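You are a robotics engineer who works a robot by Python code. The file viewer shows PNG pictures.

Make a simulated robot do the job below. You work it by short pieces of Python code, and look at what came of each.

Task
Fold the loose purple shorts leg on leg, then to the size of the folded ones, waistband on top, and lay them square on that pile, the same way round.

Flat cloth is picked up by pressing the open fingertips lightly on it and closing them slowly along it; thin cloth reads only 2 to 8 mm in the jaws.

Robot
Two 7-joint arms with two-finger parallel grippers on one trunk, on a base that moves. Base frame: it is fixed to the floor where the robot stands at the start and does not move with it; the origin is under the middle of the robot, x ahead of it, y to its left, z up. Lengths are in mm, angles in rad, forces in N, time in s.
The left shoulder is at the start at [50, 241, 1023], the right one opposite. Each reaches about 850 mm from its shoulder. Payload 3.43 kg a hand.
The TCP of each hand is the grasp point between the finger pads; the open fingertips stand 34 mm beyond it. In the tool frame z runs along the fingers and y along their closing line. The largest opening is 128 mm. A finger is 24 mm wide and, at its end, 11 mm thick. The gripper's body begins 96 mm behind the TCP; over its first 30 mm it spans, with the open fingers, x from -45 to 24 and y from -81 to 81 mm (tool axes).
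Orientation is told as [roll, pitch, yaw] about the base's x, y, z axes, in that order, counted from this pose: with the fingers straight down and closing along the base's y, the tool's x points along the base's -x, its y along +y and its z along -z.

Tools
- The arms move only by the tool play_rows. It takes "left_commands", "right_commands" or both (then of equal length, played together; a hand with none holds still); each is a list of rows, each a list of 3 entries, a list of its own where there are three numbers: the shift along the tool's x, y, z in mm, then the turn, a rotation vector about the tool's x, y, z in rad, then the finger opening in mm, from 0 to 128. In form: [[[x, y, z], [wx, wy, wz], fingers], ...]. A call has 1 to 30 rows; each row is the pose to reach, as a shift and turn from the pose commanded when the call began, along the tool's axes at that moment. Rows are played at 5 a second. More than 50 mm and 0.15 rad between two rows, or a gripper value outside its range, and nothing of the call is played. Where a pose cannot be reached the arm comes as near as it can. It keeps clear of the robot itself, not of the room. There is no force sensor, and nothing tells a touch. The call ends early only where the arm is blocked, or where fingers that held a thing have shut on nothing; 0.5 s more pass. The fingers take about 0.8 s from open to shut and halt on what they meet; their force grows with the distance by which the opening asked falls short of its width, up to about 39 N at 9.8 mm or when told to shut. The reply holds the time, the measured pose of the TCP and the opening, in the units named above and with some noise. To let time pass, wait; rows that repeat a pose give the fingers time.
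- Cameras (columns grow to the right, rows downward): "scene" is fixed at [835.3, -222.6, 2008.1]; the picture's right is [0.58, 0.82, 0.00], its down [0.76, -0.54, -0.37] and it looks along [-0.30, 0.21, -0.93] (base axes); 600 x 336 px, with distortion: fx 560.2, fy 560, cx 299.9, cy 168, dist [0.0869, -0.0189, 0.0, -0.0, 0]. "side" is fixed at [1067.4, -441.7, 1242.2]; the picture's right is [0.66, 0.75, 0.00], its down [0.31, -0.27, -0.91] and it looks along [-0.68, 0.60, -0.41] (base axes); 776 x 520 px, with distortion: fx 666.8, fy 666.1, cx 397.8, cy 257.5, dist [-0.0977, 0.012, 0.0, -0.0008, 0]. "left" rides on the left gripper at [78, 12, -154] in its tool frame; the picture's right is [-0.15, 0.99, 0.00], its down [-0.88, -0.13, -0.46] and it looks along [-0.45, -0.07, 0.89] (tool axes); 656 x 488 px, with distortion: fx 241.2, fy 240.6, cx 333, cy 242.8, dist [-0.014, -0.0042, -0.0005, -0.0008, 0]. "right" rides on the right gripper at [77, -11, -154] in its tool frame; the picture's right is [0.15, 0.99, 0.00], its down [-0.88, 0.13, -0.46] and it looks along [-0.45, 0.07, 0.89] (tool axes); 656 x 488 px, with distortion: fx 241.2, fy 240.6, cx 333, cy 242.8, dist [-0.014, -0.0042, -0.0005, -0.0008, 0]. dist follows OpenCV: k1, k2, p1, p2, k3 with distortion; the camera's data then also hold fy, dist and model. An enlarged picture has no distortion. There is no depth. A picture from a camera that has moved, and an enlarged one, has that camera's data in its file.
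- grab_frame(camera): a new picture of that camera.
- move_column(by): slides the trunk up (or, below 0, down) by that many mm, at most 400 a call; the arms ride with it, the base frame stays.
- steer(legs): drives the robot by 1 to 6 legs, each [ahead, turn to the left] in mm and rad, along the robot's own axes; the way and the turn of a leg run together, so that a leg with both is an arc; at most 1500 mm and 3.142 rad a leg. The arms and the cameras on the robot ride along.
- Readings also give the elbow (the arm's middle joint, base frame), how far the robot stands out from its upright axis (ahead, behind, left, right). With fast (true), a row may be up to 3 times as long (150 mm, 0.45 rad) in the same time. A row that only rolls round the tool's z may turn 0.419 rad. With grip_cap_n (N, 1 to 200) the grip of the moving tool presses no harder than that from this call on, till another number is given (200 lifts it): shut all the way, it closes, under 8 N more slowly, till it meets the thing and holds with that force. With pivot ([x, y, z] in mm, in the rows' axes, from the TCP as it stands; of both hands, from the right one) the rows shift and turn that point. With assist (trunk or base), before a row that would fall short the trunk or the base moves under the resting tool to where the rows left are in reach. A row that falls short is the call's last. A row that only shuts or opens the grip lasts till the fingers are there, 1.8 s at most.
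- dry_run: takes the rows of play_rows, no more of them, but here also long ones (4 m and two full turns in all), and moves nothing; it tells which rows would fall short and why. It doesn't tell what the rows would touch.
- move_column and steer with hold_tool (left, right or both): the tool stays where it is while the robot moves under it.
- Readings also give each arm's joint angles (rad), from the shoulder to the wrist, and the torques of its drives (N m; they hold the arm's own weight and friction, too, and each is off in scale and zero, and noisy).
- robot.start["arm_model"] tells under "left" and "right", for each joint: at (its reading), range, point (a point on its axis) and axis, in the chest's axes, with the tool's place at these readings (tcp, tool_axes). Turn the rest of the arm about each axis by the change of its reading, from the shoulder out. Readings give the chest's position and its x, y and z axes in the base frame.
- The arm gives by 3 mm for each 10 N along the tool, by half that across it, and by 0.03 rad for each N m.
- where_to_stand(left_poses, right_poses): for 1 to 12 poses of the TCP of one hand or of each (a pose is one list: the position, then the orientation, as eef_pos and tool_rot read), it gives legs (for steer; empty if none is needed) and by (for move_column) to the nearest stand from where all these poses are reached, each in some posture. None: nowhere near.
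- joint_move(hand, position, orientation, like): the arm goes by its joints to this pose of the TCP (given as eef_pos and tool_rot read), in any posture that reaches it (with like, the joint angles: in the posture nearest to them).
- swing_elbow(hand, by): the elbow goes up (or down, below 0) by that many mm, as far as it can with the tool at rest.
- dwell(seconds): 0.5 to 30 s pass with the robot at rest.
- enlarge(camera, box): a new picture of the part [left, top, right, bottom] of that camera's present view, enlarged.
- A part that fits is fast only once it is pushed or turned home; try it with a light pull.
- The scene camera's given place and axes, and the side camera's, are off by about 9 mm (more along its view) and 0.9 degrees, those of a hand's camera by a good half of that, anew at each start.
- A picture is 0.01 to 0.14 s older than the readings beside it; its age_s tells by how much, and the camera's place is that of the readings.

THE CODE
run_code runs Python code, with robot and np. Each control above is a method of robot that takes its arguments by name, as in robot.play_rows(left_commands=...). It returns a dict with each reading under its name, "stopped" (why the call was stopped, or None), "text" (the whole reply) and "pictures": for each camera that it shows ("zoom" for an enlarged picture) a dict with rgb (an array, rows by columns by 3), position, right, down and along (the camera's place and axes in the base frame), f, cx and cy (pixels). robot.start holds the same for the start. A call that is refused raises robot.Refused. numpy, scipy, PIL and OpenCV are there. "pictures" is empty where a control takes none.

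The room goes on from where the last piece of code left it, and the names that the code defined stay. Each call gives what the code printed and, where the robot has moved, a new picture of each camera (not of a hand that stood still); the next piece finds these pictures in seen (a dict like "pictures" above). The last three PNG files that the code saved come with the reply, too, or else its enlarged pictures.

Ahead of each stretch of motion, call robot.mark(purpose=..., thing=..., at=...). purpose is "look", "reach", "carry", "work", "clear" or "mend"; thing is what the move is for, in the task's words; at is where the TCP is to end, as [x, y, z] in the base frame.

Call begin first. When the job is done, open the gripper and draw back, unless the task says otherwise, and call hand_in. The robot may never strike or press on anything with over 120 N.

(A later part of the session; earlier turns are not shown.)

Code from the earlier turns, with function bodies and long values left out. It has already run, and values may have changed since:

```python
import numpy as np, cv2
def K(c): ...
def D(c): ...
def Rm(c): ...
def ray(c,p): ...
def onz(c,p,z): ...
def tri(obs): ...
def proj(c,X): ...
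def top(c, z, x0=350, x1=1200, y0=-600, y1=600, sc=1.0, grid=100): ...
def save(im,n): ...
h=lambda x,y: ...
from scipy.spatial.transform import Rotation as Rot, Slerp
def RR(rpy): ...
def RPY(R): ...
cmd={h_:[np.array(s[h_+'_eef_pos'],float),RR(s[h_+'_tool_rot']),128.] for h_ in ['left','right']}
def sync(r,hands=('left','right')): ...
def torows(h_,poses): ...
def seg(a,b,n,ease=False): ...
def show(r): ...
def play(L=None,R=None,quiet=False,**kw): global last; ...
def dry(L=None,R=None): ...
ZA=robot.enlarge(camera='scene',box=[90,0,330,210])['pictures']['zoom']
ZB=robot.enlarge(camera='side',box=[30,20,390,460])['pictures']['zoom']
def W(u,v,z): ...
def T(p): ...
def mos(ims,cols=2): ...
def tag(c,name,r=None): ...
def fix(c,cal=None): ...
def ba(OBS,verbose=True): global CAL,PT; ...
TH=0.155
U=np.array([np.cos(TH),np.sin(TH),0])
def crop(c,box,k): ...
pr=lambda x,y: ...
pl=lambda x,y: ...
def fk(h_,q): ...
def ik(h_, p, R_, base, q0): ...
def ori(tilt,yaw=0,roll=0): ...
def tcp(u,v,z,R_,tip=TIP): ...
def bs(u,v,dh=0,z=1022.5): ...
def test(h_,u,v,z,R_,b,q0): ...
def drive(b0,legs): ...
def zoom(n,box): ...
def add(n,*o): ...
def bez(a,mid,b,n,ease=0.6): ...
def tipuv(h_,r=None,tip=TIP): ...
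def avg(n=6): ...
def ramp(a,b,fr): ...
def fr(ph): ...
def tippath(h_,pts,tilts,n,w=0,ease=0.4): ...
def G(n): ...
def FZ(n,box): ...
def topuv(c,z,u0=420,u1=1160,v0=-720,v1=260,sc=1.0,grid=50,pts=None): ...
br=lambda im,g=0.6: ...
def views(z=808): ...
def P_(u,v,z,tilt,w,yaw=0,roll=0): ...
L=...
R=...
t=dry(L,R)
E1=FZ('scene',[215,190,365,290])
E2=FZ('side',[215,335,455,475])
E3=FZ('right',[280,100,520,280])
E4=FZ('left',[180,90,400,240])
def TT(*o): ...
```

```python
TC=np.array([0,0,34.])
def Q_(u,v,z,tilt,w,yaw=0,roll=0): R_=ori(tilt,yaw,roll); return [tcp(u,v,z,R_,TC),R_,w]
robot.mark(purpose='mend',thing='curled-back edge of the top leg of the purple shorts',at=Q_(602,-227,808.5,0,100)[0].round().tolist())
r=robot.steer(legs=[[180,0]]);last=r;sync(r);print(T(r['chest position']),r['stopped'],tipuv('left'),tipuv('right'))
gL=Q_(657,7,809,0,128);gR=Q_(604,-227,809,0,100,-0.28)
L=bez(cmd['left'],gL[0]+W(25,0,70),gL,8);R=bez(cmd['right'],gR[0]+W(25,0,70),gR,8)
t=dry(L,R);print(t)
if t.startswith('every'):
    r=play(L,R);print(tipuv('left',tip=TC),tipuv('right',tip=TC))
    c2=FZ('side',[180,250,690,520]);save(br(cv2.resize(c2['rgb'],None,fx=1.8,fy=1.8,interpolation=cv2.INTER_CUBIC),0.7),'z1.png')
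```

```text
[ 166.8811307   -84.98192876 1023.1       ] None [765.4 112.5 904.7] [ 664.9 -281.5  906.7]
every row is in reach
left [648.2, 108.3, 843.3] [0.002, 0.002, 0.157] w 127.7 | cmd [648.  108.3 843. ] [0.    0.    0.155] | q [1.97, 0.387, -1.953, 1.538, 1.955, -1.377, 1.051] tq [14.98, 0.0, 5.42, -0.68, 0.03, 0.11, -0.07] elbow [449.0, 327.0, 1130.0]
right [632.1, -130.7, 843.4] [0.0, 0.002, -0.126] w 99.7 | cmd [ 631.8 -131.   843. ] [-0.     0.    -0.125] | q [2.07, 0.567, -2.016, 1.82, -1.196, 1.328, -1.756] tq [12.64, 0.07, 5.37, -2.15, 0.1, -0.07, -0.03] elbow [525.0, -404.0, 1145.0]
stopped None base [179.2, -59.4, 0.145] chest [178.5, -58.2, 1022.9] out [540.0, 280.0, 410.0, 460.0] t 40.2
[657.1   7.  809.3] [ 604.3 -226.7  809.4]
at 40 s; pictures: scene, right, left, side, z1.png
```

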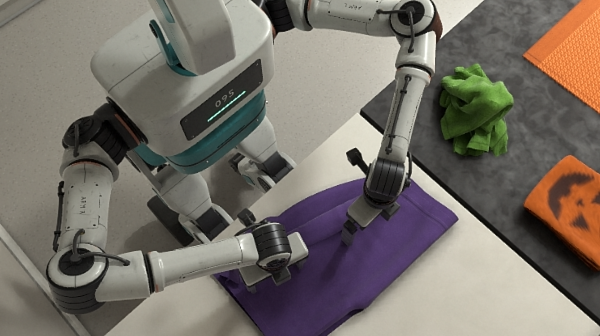

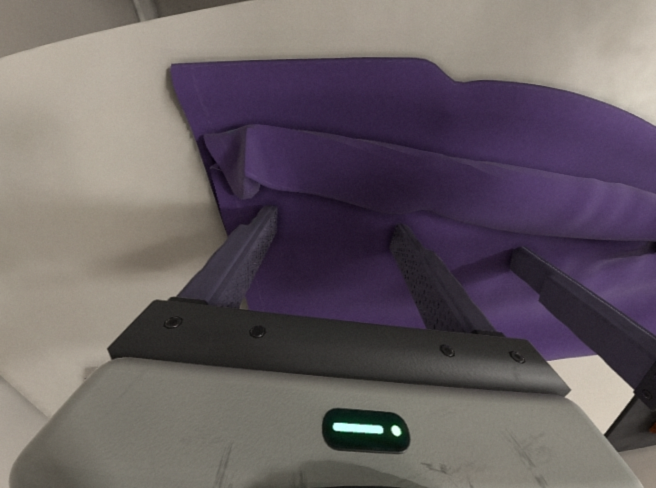

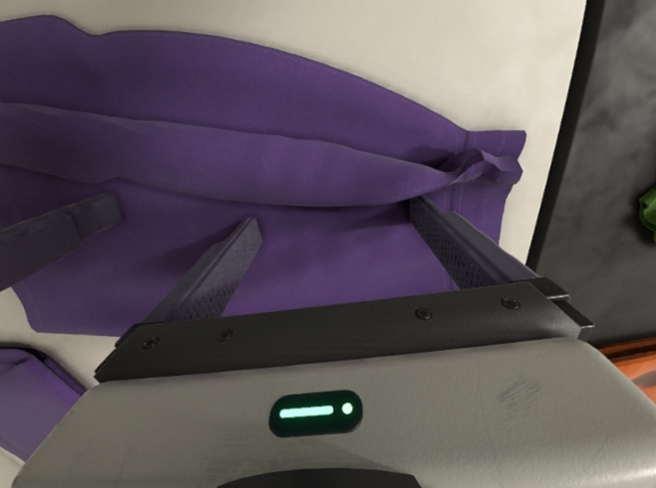

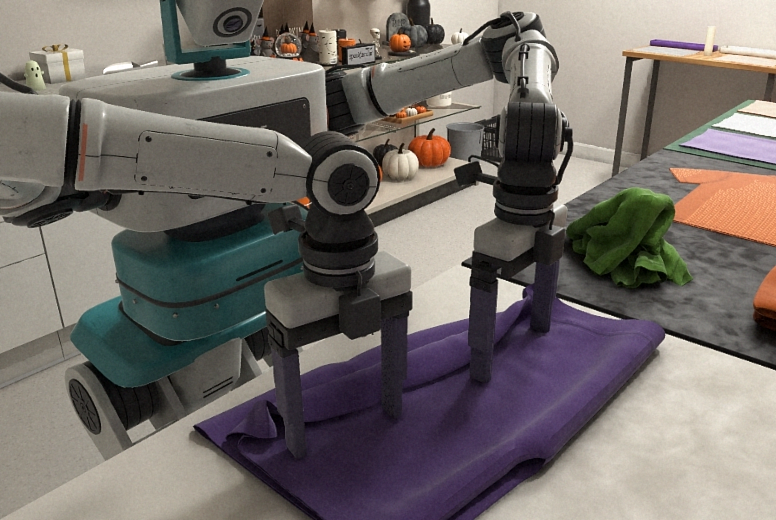

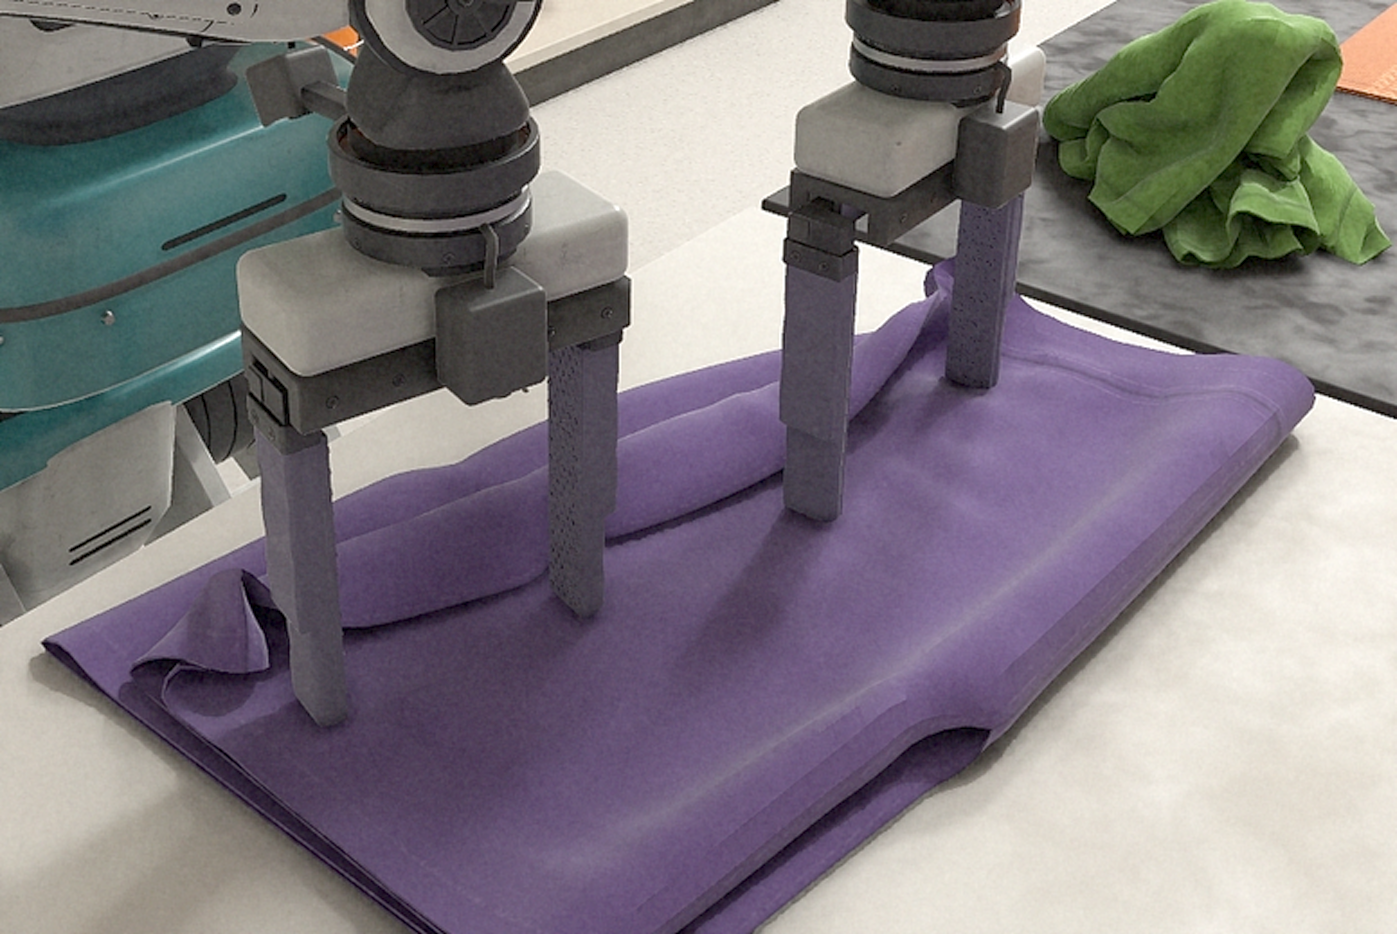

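```python
ds=[8,20,34,48,62,76,90,104,118,130,138];zs=[809,809,809.5,811,813,815,816,816,817,822,835]
L=[Q_(657-d,7+0.1*d,z,0,128) for d,z in zip(ds,zs)]
R=[Q_(604-d*0.95,-227-0.04*d,z,0,100,-0.28) for d,z in zip(ds,zs)]
t=dry(L,R);print(t)
if t.startswith('every'):
    robot.mark(purpose='mend',thing='brush the curled edge of the purple shorts flat',at=R[-1][0].round().tolist())
    r=play(L,R);print(tipuv('left',tip=TC),tipuv('right',tip=TC));views()
```

```text
every row is in reach
left [509.6, 100.6, 869.2] [0.0, -0.002, 0.157] w 127.7 | cmd [509.6 100.7 869. ] [0.    0.    0.155] | q [2.159, 0.574, -1.915, 2.1, 1.997, -1.337, 1.398] tq [10.67, -0.81, 4.72, -1.43, 0.16, -0.05, -0.15] elbow [396.0, 372.0, 1167.0]
right [503.5, -156.7, 869.5] [0.0, -0.002, -0.126] w 99.7 | cmd [ 503.1 -156.7  869. ] [ 0.     0.    -0.125] | q [2.243, 0.724, -1.948, 2.299, -1.134, 1.33, -1.445] tq [8.88, -1.19, 4.16, -2.78, 0.19, 0.0, -0.04] elbow [485.0, -450.0, 1169.0]
stopped None base [179.2, -59.4, 0.145] chest [178.6, -58.0, 1022.4] out [400.0, 280.0, 460.0, 500.0] t 42.9
[519.1  20.7 835.2] [ 473.3 -232.6  835.5]
at 43 s; pictures: scene, right, left, side, t1.png, z1.png
```

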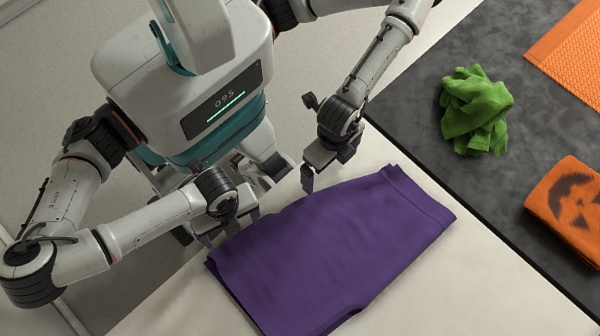

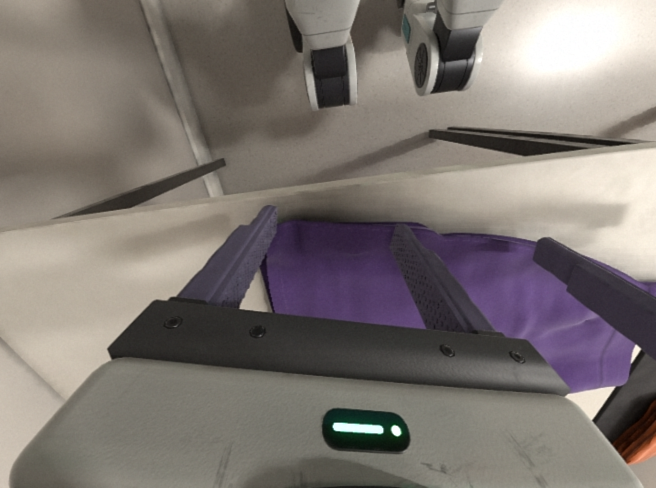

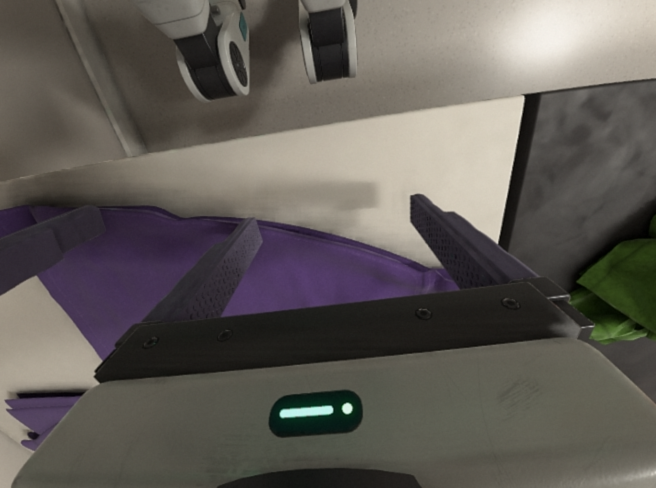

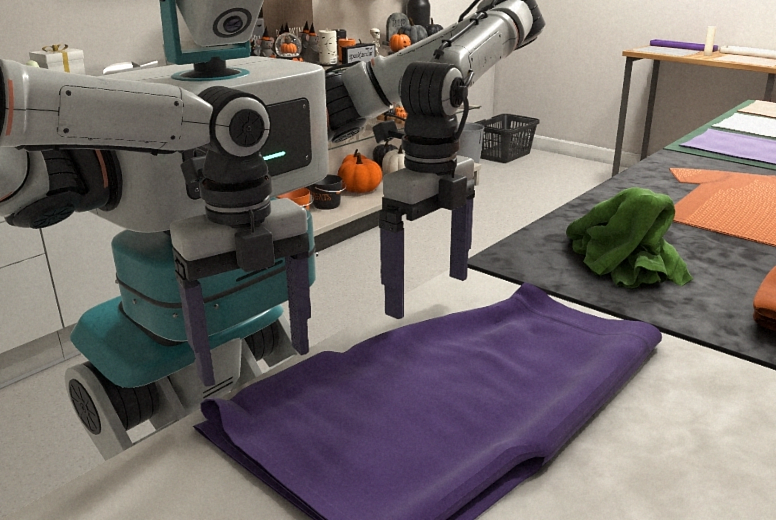

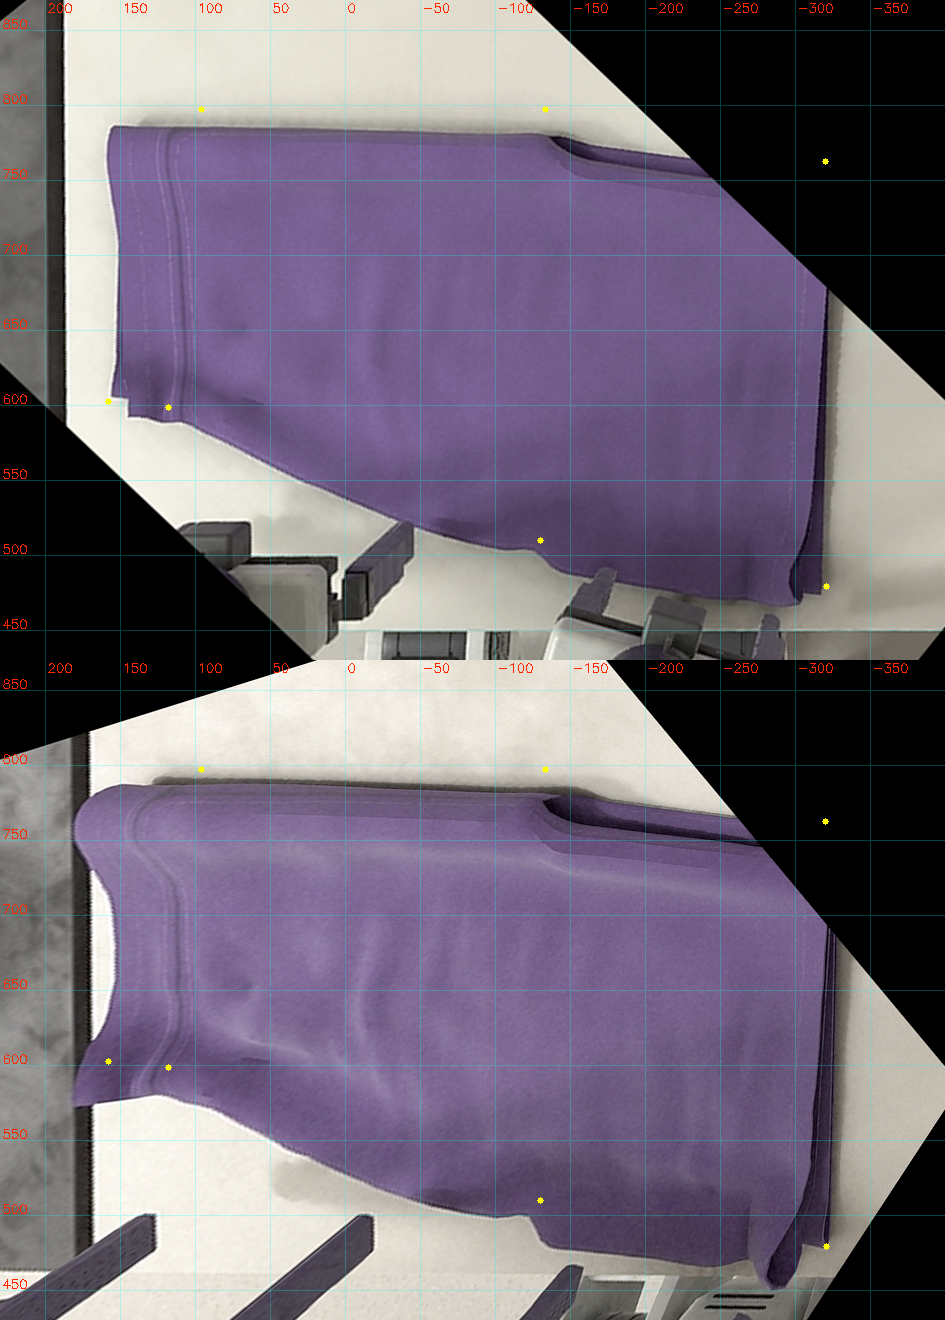

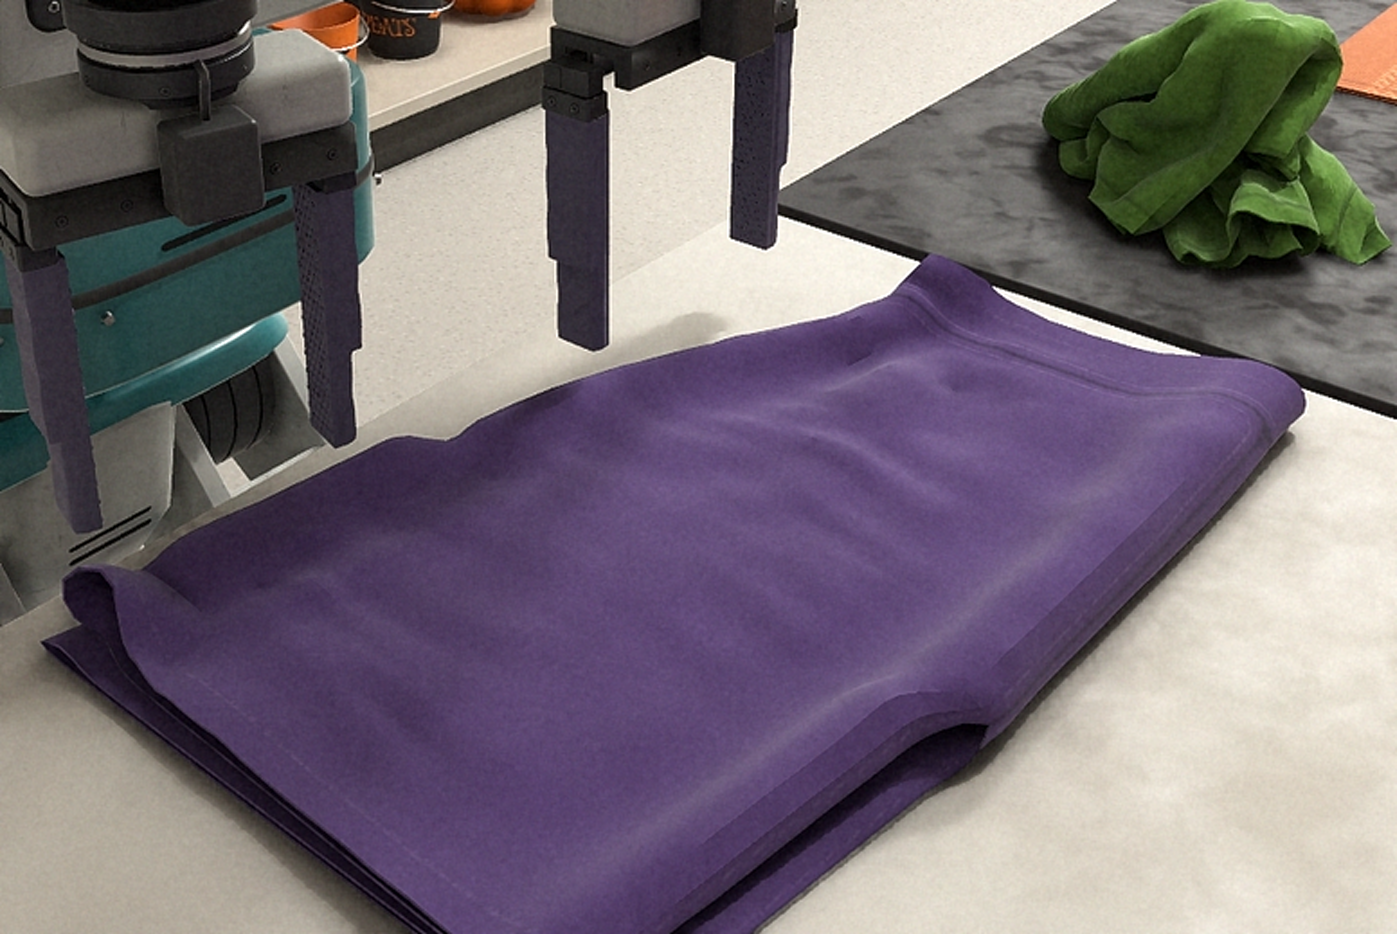

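```python
qL=np.array(last['left_joint angles']);qR=np.array(last['right_joint angles'])
def ori2(tilt,yaw,rollu): # extra roll about the table's u axis
    return Rot.from_rotvec(U*rollu).as_matrix()@ori(tilt,yaw)
print('roll sign check',T(ori2(0,0,0.5)[:,2]))
for b in [bs(268,-195,-0.2),bs(265,-200,-0.3)]:
    print('--- stand',T([b[0],b[1],0]).round(),round(b[2]-TH,2))
    q=test('left',690,135,802,ori2(0,0,0),b,qL)
    q=test('left',690,-100,1010,ori2(0,0,0.2),b,q)
    for ro in [0.3,0.45,0.6,0.75]:
        for tl in [0,0.25]:
            print(ro,tl,end=' ');test('left',690,-335,825,ori2(tl,0,ro),b,q)
    print('pick');q=test('left',715,-135,803,ori2(0.7,-0.25,-0.1),b,qL);q2=test('right',715,-295,803,ori2(0.7,0.0,0.1),b,qR)
    print('hang');q=test('left',800,-400,1080,ori2(0.7,-0.25,-0.1),b,q);q2=test('right',810,-560,1080,ori2(0.7,0.0,0.1),b,q2)
    print('place');q=test('left',980,-385,830,ori2(0.7,-0.25,-0.1),b,q);q2=test('right',992,-540,830,ori2(0.7,0.0,0.1),b,q2)
```

```text
roll sign check [-3.33434916e-18  4.79425539e-01 -8.77582562e-01]
--- stand [ 268. -195.    0.] -0.2
left 690 135 802 err 0.0 [ 2.15  1.47 -2.01  2.03  1.68 -1.67  0.75] elbow [ 470.  323. 1041.]
left 690 -100 1010 err 0.0 [ 2.34  0.5  -1.81  1.57  2.17 -1.92  1.23] elbow [ 592.  120. 1215.]
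0.3 0 left 690 -335 825 err 0.0 [ 1.92 -0.3  -1.93  0.94  2.05 -1.71  1.33] elbow [ 614. -129. 1117.]
0.3 0.25 left 690 -335 825 err 0.0 [ 2.03 -0.28 -1.94  1.22  1.92 -1.59  1.52] elbow [ 605. -122. 1146.]
0.45 0 left 690 -335 825 err 8.7 [ 1.73 -0.37 -1.66  0.78  1.67 -1.98  1.32] elbow [ 612. -152. 1066.]
0.45 0.25 left 690 -335 825 err 0.2 [ 1.82 -0.37 -1.75  1.01  1.63 -1.9   1.45] elbow [ 608. -151. 1088.]
0.6 0 left 690 -335 825 err 33.0 [ 1.76 -0.37 -1.74  0.83  1.72 -1.98  1.34] elbow [ 611. -152. 1072.]
0.6 0.25 left 690 -335 825 err 23.3 [ 1.76 -0.37 -1.72  1.02  1.54 -1.98  1.43] elbow [ 610. -152. 1073.]
0.75 0 left 690 -335 825 err 57.5 [ 1.78 -0.37 -1.81  0.87  1.76 -1.98  1.35] elbow [ 610. -152. 1076.]
0.75 0.25 left 690 -335 825 err 47.9 [ 1.78 -0.37 -1.77  1.05  1.57 -1.98  1.4 ] elbow [ 610. -152. 1077.]
pick
left 715 -135 803 err 13.3 [ 1.98  0.83 -2.    2.48  0.92 -1.26  1.79] elbow [ 611.  203. 1102.]
right 715 -295 803 err 0.0 [ 2.    0.37 -1.99  2.22 -2.16  1.14 -1.25] elbow [ 517. -589. 1137.]
hang
left 800 -400 1080 err 0.1 [ 2.19 -0.05 -1.51  1.16  1.49 -1.49  1.23] elbow [ 604.  -52. 1203.]
right 810 -560 1080 err 0.1 [ 2.16  0.84 -1.56  1.45 -1.46  1.4  -2.64] elbow [ 407. -691. 1146.]
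place
left 980 -385 830 err 0.0 [ 1.68 -0.08 -1.76  0.8   1.25 -0.98  1.03] elbow [ 656.  -71. 1054.]
right 992 -540 830 err 0.0 [ 1.64  0.43 -1.65  0.86 -1.58  0.87 -2.85] elbow [ 530. -609. 1041.]
--- stand [ 265. -200.    0.] -0.3
left 690 135 802 err 0.0 [ 2.09  1.67 -1.88  2.08  1.63 -1.77  0.72] elbow [ 469.  314. 1011.]
left 690 -100 1010 err 0.0 [ 2.34  0.65 -1.78  1.67  2.15 -1.98  1.31] elbow [ 615.  124. 1200.]
0.3 0 left 690 -335 825 err 0.0 [ 1.92 -0.12 -1.9   1.12  2.01 -1.71  1.44] elbow [ 645. -122. 1121.]
0.3 0.25 left 690 -335 825 err 0.0 [ 2.   -0.12 -1.91  1.36  1.86 -1.62  1.62] elbow [ 635. -120. 1145.]
0.45 0 left 690 -335 825 err 0.1 [ 1.87 -0.27 -1.95  0.89  2.   -1.86  1.36] elbow [ 624. -164. 1103.]
0.45 0.25 left 690 -335 825 err 0.0 [ 1.97 -0.26 -1.96  1.17  1.89 -1.75  1.52] elbow [ 618. -158. 1131.]
0.6 0 left 690 -335 825 err 9.2 [ 1.82 -0.37 -1.97  0.74  1.93 -1.98  1.3 ] elbow [ 609. -190. 1084.]
0.6 0.25 left 690 -335 825 err 0.1 [ 1.85 -0.37 -1.92  0.96  1.76 -1.95  1.43] elbow [ 606. -189. 1094.]
0.75 0 left 690 -335 825 err 33.9 [ 1.83 -0.37 -2.01  0.8   1.95 -1.98  1.32] elbow [ 609. -189. 1086.]
0.75 0.25 left 690 -335 825 err 23.7 [ 1.84 -0.37 -1.93  0.98  1.74 -1.98  1.41] elbow [ 608. -190. 1089.]
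pick
left 715 -135 803 err 31.0 [ 2.04  0.96 -2.04  2.48  1.03 -1.28  1.72] elbow [ 625.  196. 1102.]
right 715 -295 803 err 0.0 [ 1.99  0.25 -1.96  2.11 -2.14  1.08 -1.3 ] elbow [ 493. -585. 1139.]
hang
left 800 -400 1080 err 0.1 [ 2.24  0.1  -1.59  1.29  1.53 -1.49  1.3 ] elbow [ 621.  -47. 1214.]
right 810 -560 1080 err 0.1 [ 2.1   0.67 -1.51  1.33 -1.45  1.36 -2.68] elbow [ 399. -680. 1152.]
place
left 980 -385 830 err 0.0 [ 1.74  0.12 -1.85  1.02  1.24 -0.98  1.16] elbow [ 682.  -58. 1070.]
right 992 -540 830 err 3.3 [ 1.6   0.19 -1.57  0.61 -1.57  0.89 -2.97] elbow [ 524. -574. 1033.]
at 43 s; pictures: none, as the robot has not moved
```

```python
cB=fix(ZB);cA=fix(ZA)
print(tri([(cA,h(577,248)),(cB,h(560,519))]))
for p in [(288,494),(310,520),(340,541),(380,550),(430,545),(500,530),(600,505),(660,487),(690,465)]: print(p,onz(cB,h(*p),830).round(0))
for p in [(368,250),(385,277),(410,297),(445,299),(500,283),(650,207),(690,165),(704,130)]: print(p,onz(cA,h(*p),830).round(0))
```

```text
(array([141.95909407,  -3.99913941, 825.85488392]), [3.1, 3.1])
(288, 494) [ -19. -132.  830.]
(310, 520) [  40. -138.  830.]
(340, 541) [  89. -136.  830.]
(380, 550) [ 122. -122.  830.]
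(430, 545) [136. -93. 830.]
(500, 530) [143. -46. 830.]
(600, 505) [149.  28. 830.]
(660, 487) [148.  78. 830.]
(690, 465) [124. 119. 830.]
(368, 250) [  55. -139.  830.]
(385, 277) [  82. -139.  830.]
(410, 297) [ 108. -132.  830.]
(445, 299) [ 124. -112.  830.]
(500, 283) [136. -71. 830.]
(650, 207) [144.  57. 830.]
(690, 165) [129. 103. 830.]
(704, 130) [108. 129. 830.]
at 43 s; pictures: none, as the robot has not moved
```

```python
for dh in [0.25,0.35]:
    b=bs(167,-85,dh);print('---',dh)
    for tl in [0.2,0.35,0.5]: print(tl,end=' ');q=test('right',690,135,802,ori2(tl,0,-0.05),b,qR)
    q=test('right',690,135,802,ori2(0.35,0,-0.05),b,qR)
    q=test('right',690,-100,1000,ori2(0.3,0,0.45),b,q)
    for ro in [0.7,0.9]: q=test('right',690,-310,825,ori2(0.3,0,ro),b,q)
    test('right',690,-400,815,ori2(0.2,0,0),b,q)
c1=FZ('scene',[360,150,480,250]);c2=FZ('side',[490,270,690,400])
save(mos([br(c1['rgb']),br(c2['rgb'])]),'m1.png')
save(topuv(c1,803,570,810,60,200,3,grid=20),'t1.png')
```

```text
--- 0.25
0.2 right 690 135 802 err 0.2 [ 1.83 -0.34 -2.    0.67 -1.22  1.44 -1.95] elbow [ 516. -121. 1089.]
0.35 right 690 135 802 err 0.1 [ 1.91 -0.29 -2.04  0.92 -1.32  1.33 -1.75] elbow [ 518. -134. 1111.]
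0.5 right 690 135 802 err 0.1 [ 1.97 -0.29 -2.08  1.09 -1.44  1.26 -1.56] elbow [ 513. -136. 1127.]
right 690 135 802 err 0.1 [ 1.91 -0.29 -2.04  0.92 -1.32  1.33 -1.75] elbow [ 518. -134. 1111.]
right 690 -100 1000 err 0.0 [ 2.26  0.85 -1.77  1.77 -1.19  1.27 -1.88] elbow [ 496. -476. 1159.]
right 690 -310 825 err 0.0 [ 2.06  1.65 -2.02  1.9  -1.11  1.02 -2.65] elbow [ 351. -607. 1012.]
right 690 -310 825 err 0.0 [ 2.06  1.7  -2.12  1.82 -0.85  0.95 -2.89] elbow [ 337. -610. 1003.]
right 690 -400 815 err 0.0 [ 2.24  1.39 -2.13  1.89 -1.56  1.49 -2.42] elbow [ 411. -583. 1059.]
--- 0.35
0.2 right 690 135 802 err 0.1 [ 1.88 -0.15 -2.01  0.9  -1.23  1.4  -1.83] elbow [ 548. -133. 1107.]
0.35 right 690 135 802 err 0.1 [ 1.95 -0.14 -2.05  1.09 -1.34  1.32 -1.65] elbow [ 545. -139. 1125.]
0.5 right 690 135 802 err 0.1 [ 2.   -0.16 -2.1   1.24 -1.47  1.27 -1.47] elbow [ 538. -136. 1139.]
right 690 135 802 err 0.1 [ 1.95 -0.14 -2.05  1.09 -1.34  1.32 -1.65] elbow [ 545. -139. 1125.]
right 690 -100 1000 err 0.0 [ 2.32  0.99 -1.8   1.86 -1.21  1.33 -1.83] elbow [ 513. -480. 1146.]
right 690 -310 825 err 0.0 [ 2.18  1.86 -2.03  1.96 -1.21  1.15 -2.61] elbow [ 350. -597.  974.]
right 690 -310 825 err 0.0 [ 2.24  1.94 -2.14  1.87 -1.02  1.1  -2.8 ] elbow [ 334. -595.  955.]
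right 690 -400 815 err 0.0 [ 2.28  1.6  -2.08  1.96 -1.64  1.62 -2.43] elbow [ 416. -581. 1022.]
at 43 s; pictures: m1.png, t1.png
```

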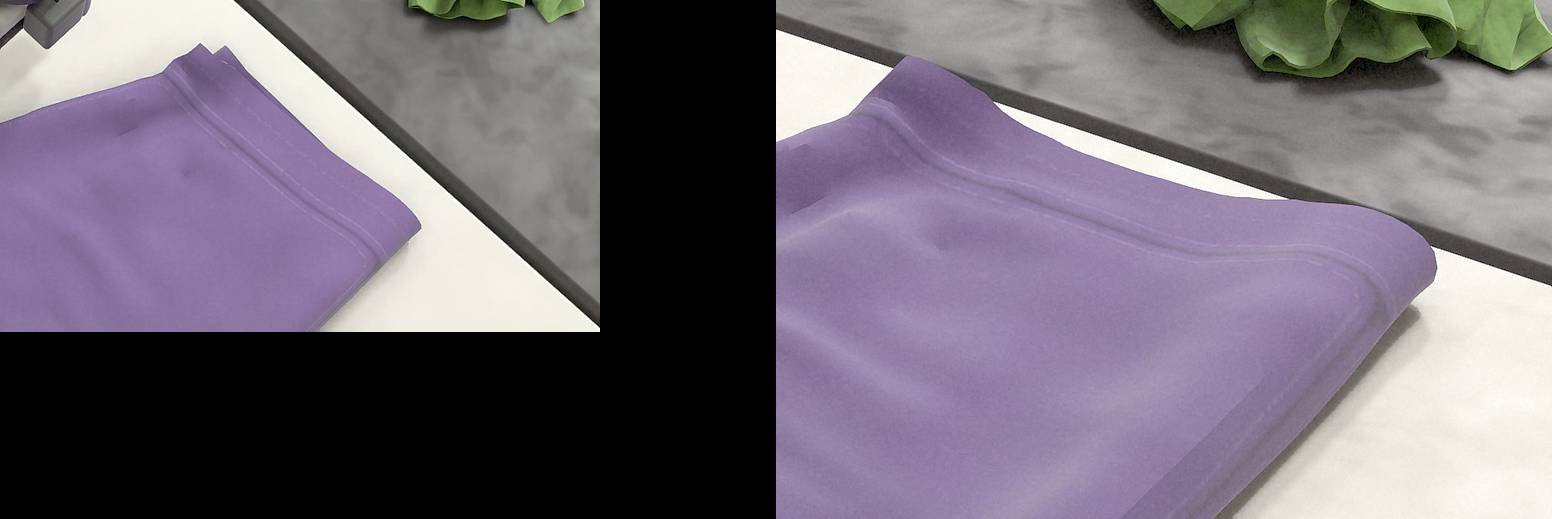

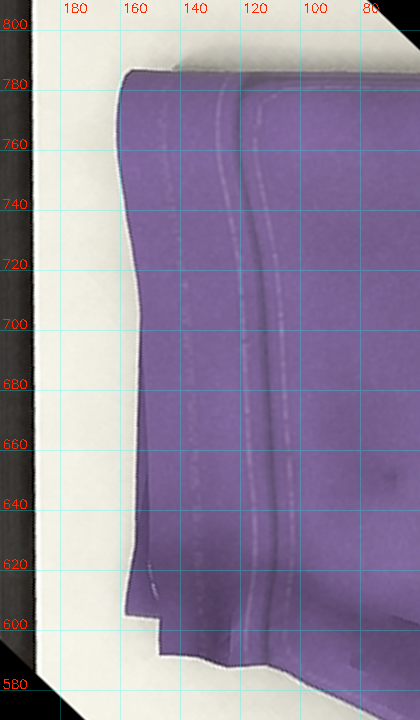

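```python
DT=0.27
cb=np.array(last['chest position'])*[1,1,0]
Rb=Rot.from_euler('z',-DT).as_matrix()
def pre(P): return [Rb@(P[0]-cb)+cb,Rb@P[1],P[2]]
RW=ori2(0.25,0,-0.05)
gR=[tcp(682,136,885,RW),RW,52]
gL=Q_(455,265,1040,0.45,60,-0.45)
pL,pR=pre(gL),pre(gR)
L=bez(cmd['left'],cmd['left'][0]+W(0,40,150),pL,10);R=bez(cmd['right'],cmd['right'][0]+W(90,20,110),pR,10)
t=dry(L,R);print(t,T(pL[0]),T(pR[0]))
if t.startswith('every'):
    robot.mark(purpose='reach',thing='waistband of the purple shorts',at=tcp(682,136,802,RW).round().tolist())
    r=play(L,R,quiet=True)
    r=robot.steer(legs=[[0,DT]]);last=r;sync(r);show(r);print(tipuv('left'),tipuv('right'),T(r['chest position']))
```

```text
every row is in reach [ 526.7891641   185.39179406 1070.61520148] [725.85259979  -8.36199329 920.86698936]
left [395.8, 335.3, 1071.2] [-0.004, -0.449, -0.297] w 59.6 | cmd [ 395.8  335.3 1071.2] [-0.004 -0.449 -0.297] | q [2.41, 1.257, -1.564, 2.005, 2.124, -1.716, 0.204] tq [6.34, -6.32, 3.88, -1.98, -0.05, 0.4, -0.07] elbow [81.0, 478.0, 1108.0]
right [656.4, 239.6, 921.1] [-0.052, -0.25, 0.166] w 51.5 | cmd [656.4 239.6 921.1] [-0.052 -0.25   0.166] | q [1.897, -0.291, -1.702, 0.707, -1.452, 1.632, -1.913] tq [15.29, 3.24, 3.68, -1.64, -0.11, -0.22, -0.01] elbow [530.0, -49.0, 1114.0]
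stopped None base [180.3, -59.0, 0.416] chest [177.8, -58.4, 1023.0] out [580.0, 280.0, 590.0, 300.0] t 47.4
[ 446.3  268.3 1035.4] [682.3 133.6 885.2] [ 166.65265237  -85.14865505 1023.        ]
at 47 s; pictures: scene, right, left, side
```

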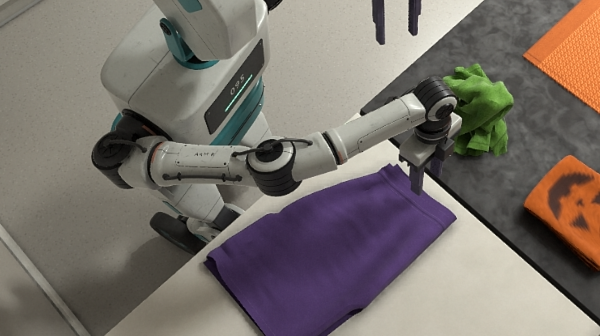

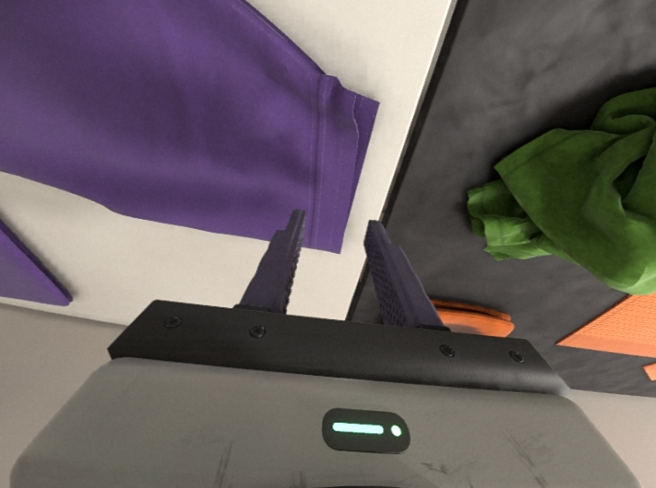

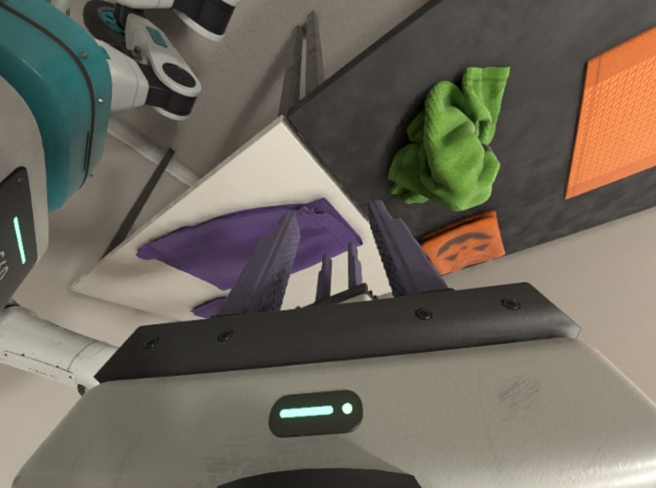

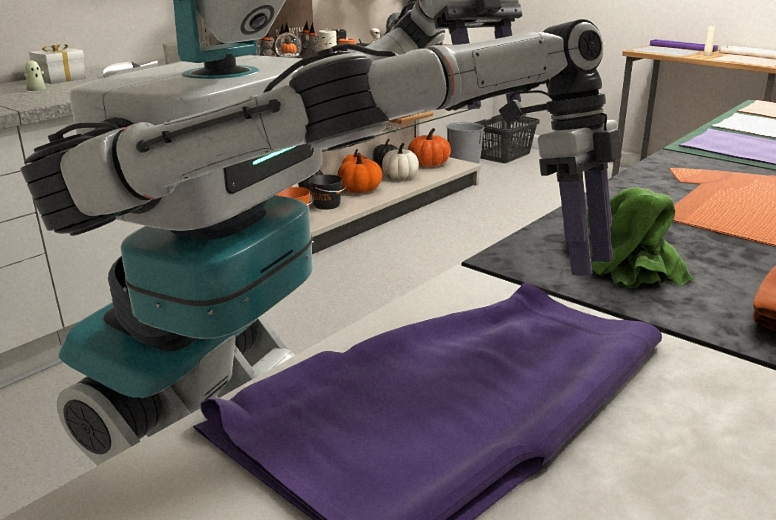

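```python
c=FZ('right',[260,50,440,270]);save(topuv(c,803,570,810,60,200,3,grid=20),'t1.png')
gR=[tcp(682,137,799.5,RW),RW,52]
R=ramp(cmd['right'],gR,[.2,.5,.75,.92,1])
r=play(None,R);print(tipuv('right'))
B2=zoom('right',[240,130,440,280]);save(br(B2['rgb']),'z1.png')
```

```text
left [394.8, 335.3, 1071.4] [-0.004, -0.449, -0.297] w 59.6 | cmd [ 395.8  335.3 1071.2] [-0.004 -0.449 -0.297] | q [2.41, 1.258, -1.564, 2.005, 2.124, -1.716, 0.204] tq [6.26, -5.43, 3.9, -1.59, -0.04, 0.55, -0.13] elbow [80.0, 478.0, 1108.0]
right [654.8, 242.8, 839.2] [-0.056, -0.253, 0.168] w 51.5 | cmd [655.6 242.9 835.4] [-0.052 -0.25   0.168] | q [1.766, -0.269, -1.775, 0.808, -1.515, 1.508, -1.824] tq [11.59, 1.66, 2.39, -1.32, 0.27, -0.2, 0.04] elbow [544.0, -50.0, 1076.0]
stopped None base [180.2, -59.0, 0.416] chest [177.2, -58.4, 1023.1] out [580.0, 280.0, 590.0, 300.0] t 48.8
[681.3 136.9 803.3]
at 49 s; pictures: scene, right, side, t1.png, z1.png
```

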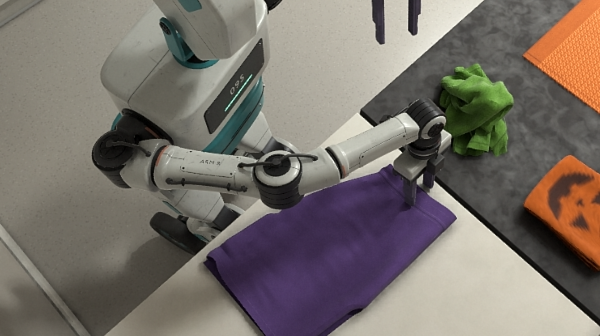

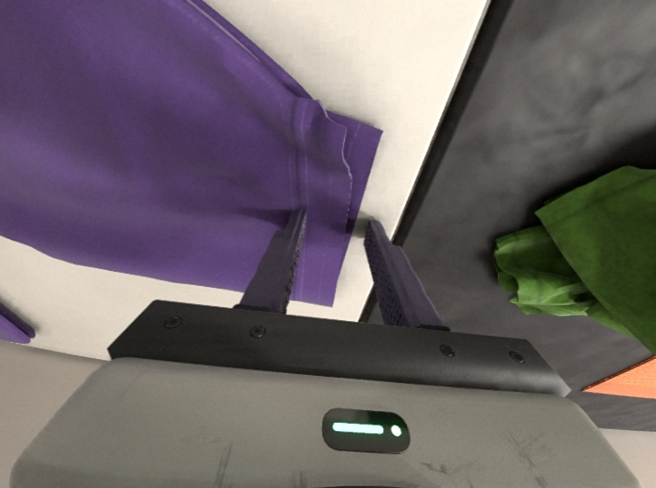

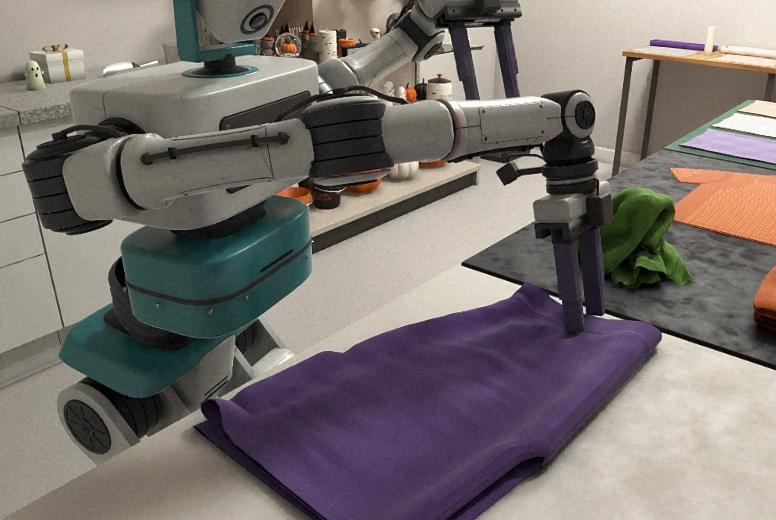

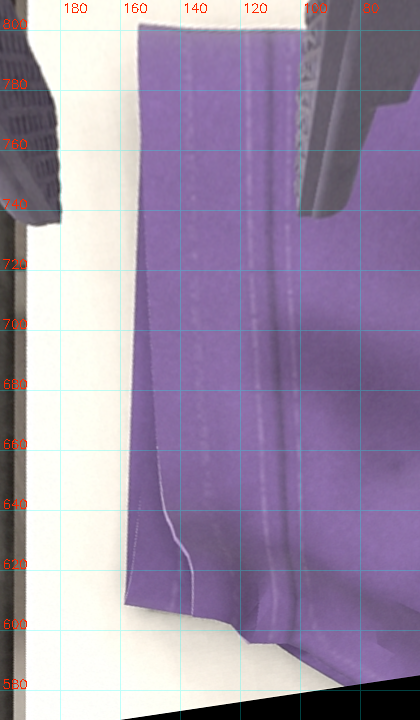

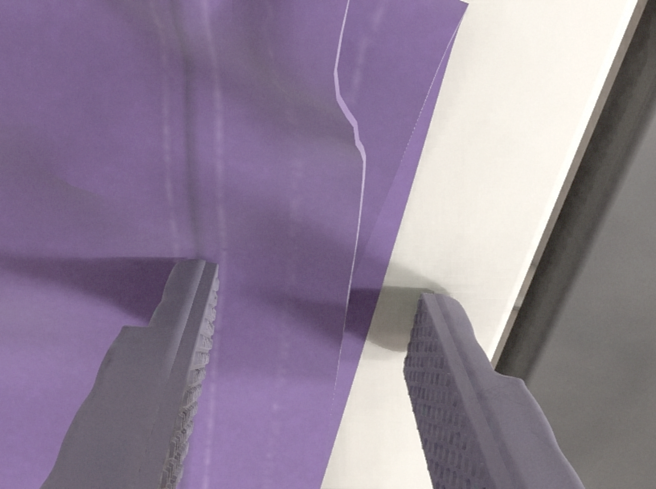

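```python
ws=[47,41,35,29,23,17,11,0,0,0]
sh=[1,3.5,6.5,9.5,12.5,15.5,18.5,21,22,22]
ro=[-.07,-.08,-.09,-.1,-.1,-.1,-.1,-.1,-.1,-.1]
R=[[tcp(682,137-d,799.5,ori2(0.25,0,a)),ori2(0.25,0,a),w] for w,d,a in zip(ws,sh,ro)]
t=dry(None,R);print(t)
if t.startswith('every'):
    r=play(None,R);print(tipuv('right'))
    B2=zoom('right',[240,130,440,280]);c2=FZ('side',[490,250,690,390]);save(mos([br(B2['rgb']),br(c2['rgb'])]),'m1.png')
```

```text
every row is in reach
left [394.6, 335.4, 1071.3] [-0.004, -0.449, -0.297] w 59.6 | cmd [ 395.8  335.3 1071.2] [-0.004 -0.449 -0.297] | q [2.41, 1.258, -1.564, 2.005, 2.124, -1.716, 0.204] tq [6.83, -6.17, 3.93, -1.71, -0.05, 0.51, -0.1] elbow [80.0, 478.0, 1108.0]
right [658.0, 225.1, 839.9] [-0.1, -0.255, 0.18] w 9.8 | cmd [658.7 222.9 835.2] [-0.103 -0.249  0.18 ] | q [1.778, -0.232, -1.787, 0.869, -1.517, 1.538, -1.813] tq [9.63, 1.97, 1.64, -1.39, 0.34, 0.61, -0.04] elbow [551.0, -59.0, 1080.0]
stopped None base [180.2, -59.0, 0.416] chest [177.1, -58.4, 1023.0] out [580.0, 280.0, 590.0, 300.0] t 50.8
[681.9 117.3 804.1]
at 51 s; pictures: scene, right, side, m1.png
```

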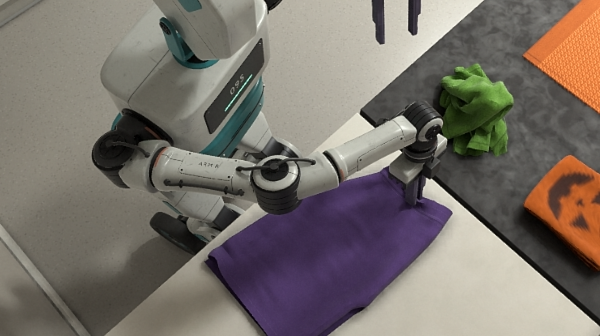

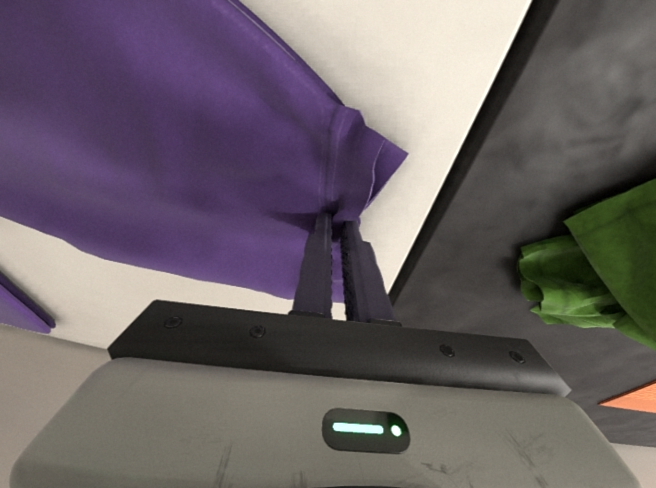

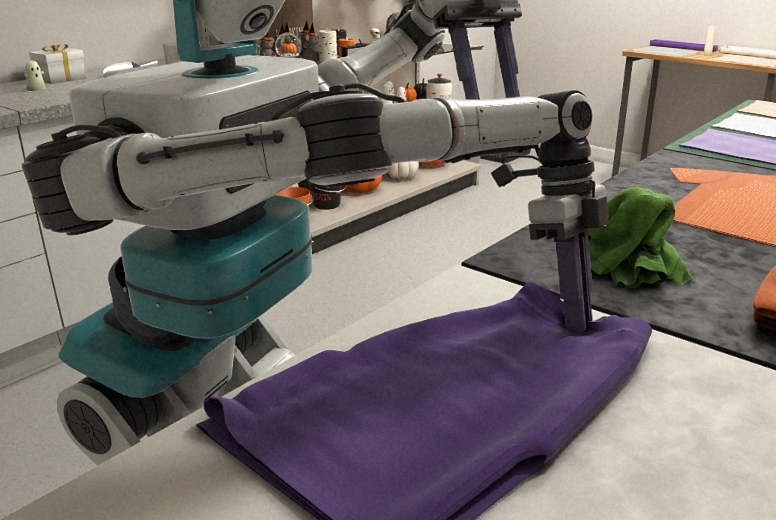

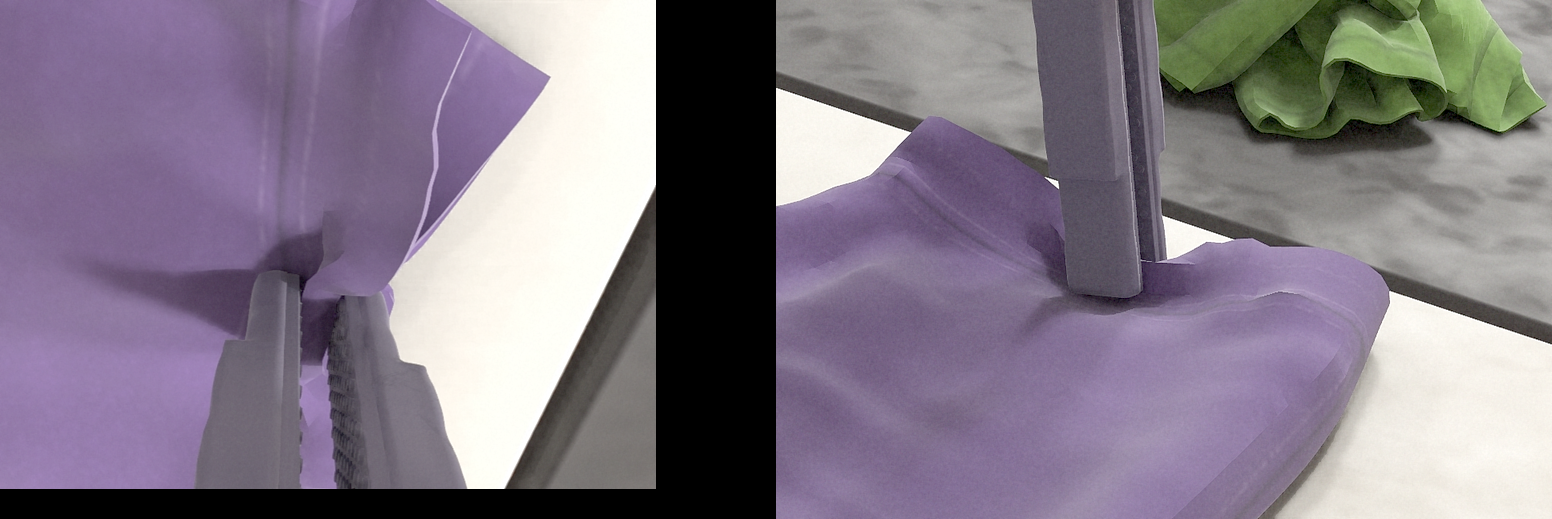

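```python
VM=-98;Dd=213
phis=np.radians([3,9,17,26,36,46,56,66,76,85,92,96])
fr2=lambda ph: np.interp(np.degrees(ph),[0,15,30,45,70,100],[1,0.94,0.89,0.86,0.84,0.83])
R=[]
for ph in phis:
    R_=ori2(0.25,0,-0.1+0.65*ph/phis[-1])
    R.append([tcp(682,VM+Dd*fr2(ph)*np.cos(ph),803+Dd*fr2(ph)*np.sin(ph),R_),R_,0])
t=dry(None,R);print(t)
if t.startswith('every'):
    robot.mark(purpose='work',thing='fold the waistband of the purple shorts over onto the legs',at=tcp(682,-310,825,ori2(0.25,0,0.9)).round().tolist())
    r=play(None,R);print(tipuv('right'))
    c2=FZ('side',[170,130,720,520]);c4=FZ('left',[120,150,380,340]);save(mos([br(c2['rgb']),br(c4['rgb'])]),'m1.png')
```

```text
every row is in reach
left [395.4, 335.5, 1071.2] [-0.005, -0.449, -0.297] w 59.6 | cmd [ 395.8  335.3 1071.2] [-0.004 -0.449 -0.297] | q [2.41, 1.258, -1.564, 2.005, 2.124, -1.714, 0.204] tq [7.07, -6.39, 3.97, -1.61, -0.07, 0.46, -0.07] elbow [80.0, 478.0, 1109.0]
right [698.2, -27.6, 1009.5] [0.562, -0.208, 0.024] w 9.0 | cmd [ 697.9  -27.9 1009.7] [ 0.564 -0.213  0.022] | q [1.915, 1.0, -1.405, 1.85, -1.283, 1.354, -1.888] tq [11.12, -1.51, 6.02, -1.75, -0.06, -0.75, 0.05] elbow [578.0, -419.0, 1089.0]
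stopped None base [180.2, -59.0, 0.416] chest [177.7, -58.3, 1023.4] out [520.0, 280.0, 590.0, 560.0] t 53.6
[ 682.2 -116.3  978.9]
at 54 s; pictures: scene, right, side, m1.png
```

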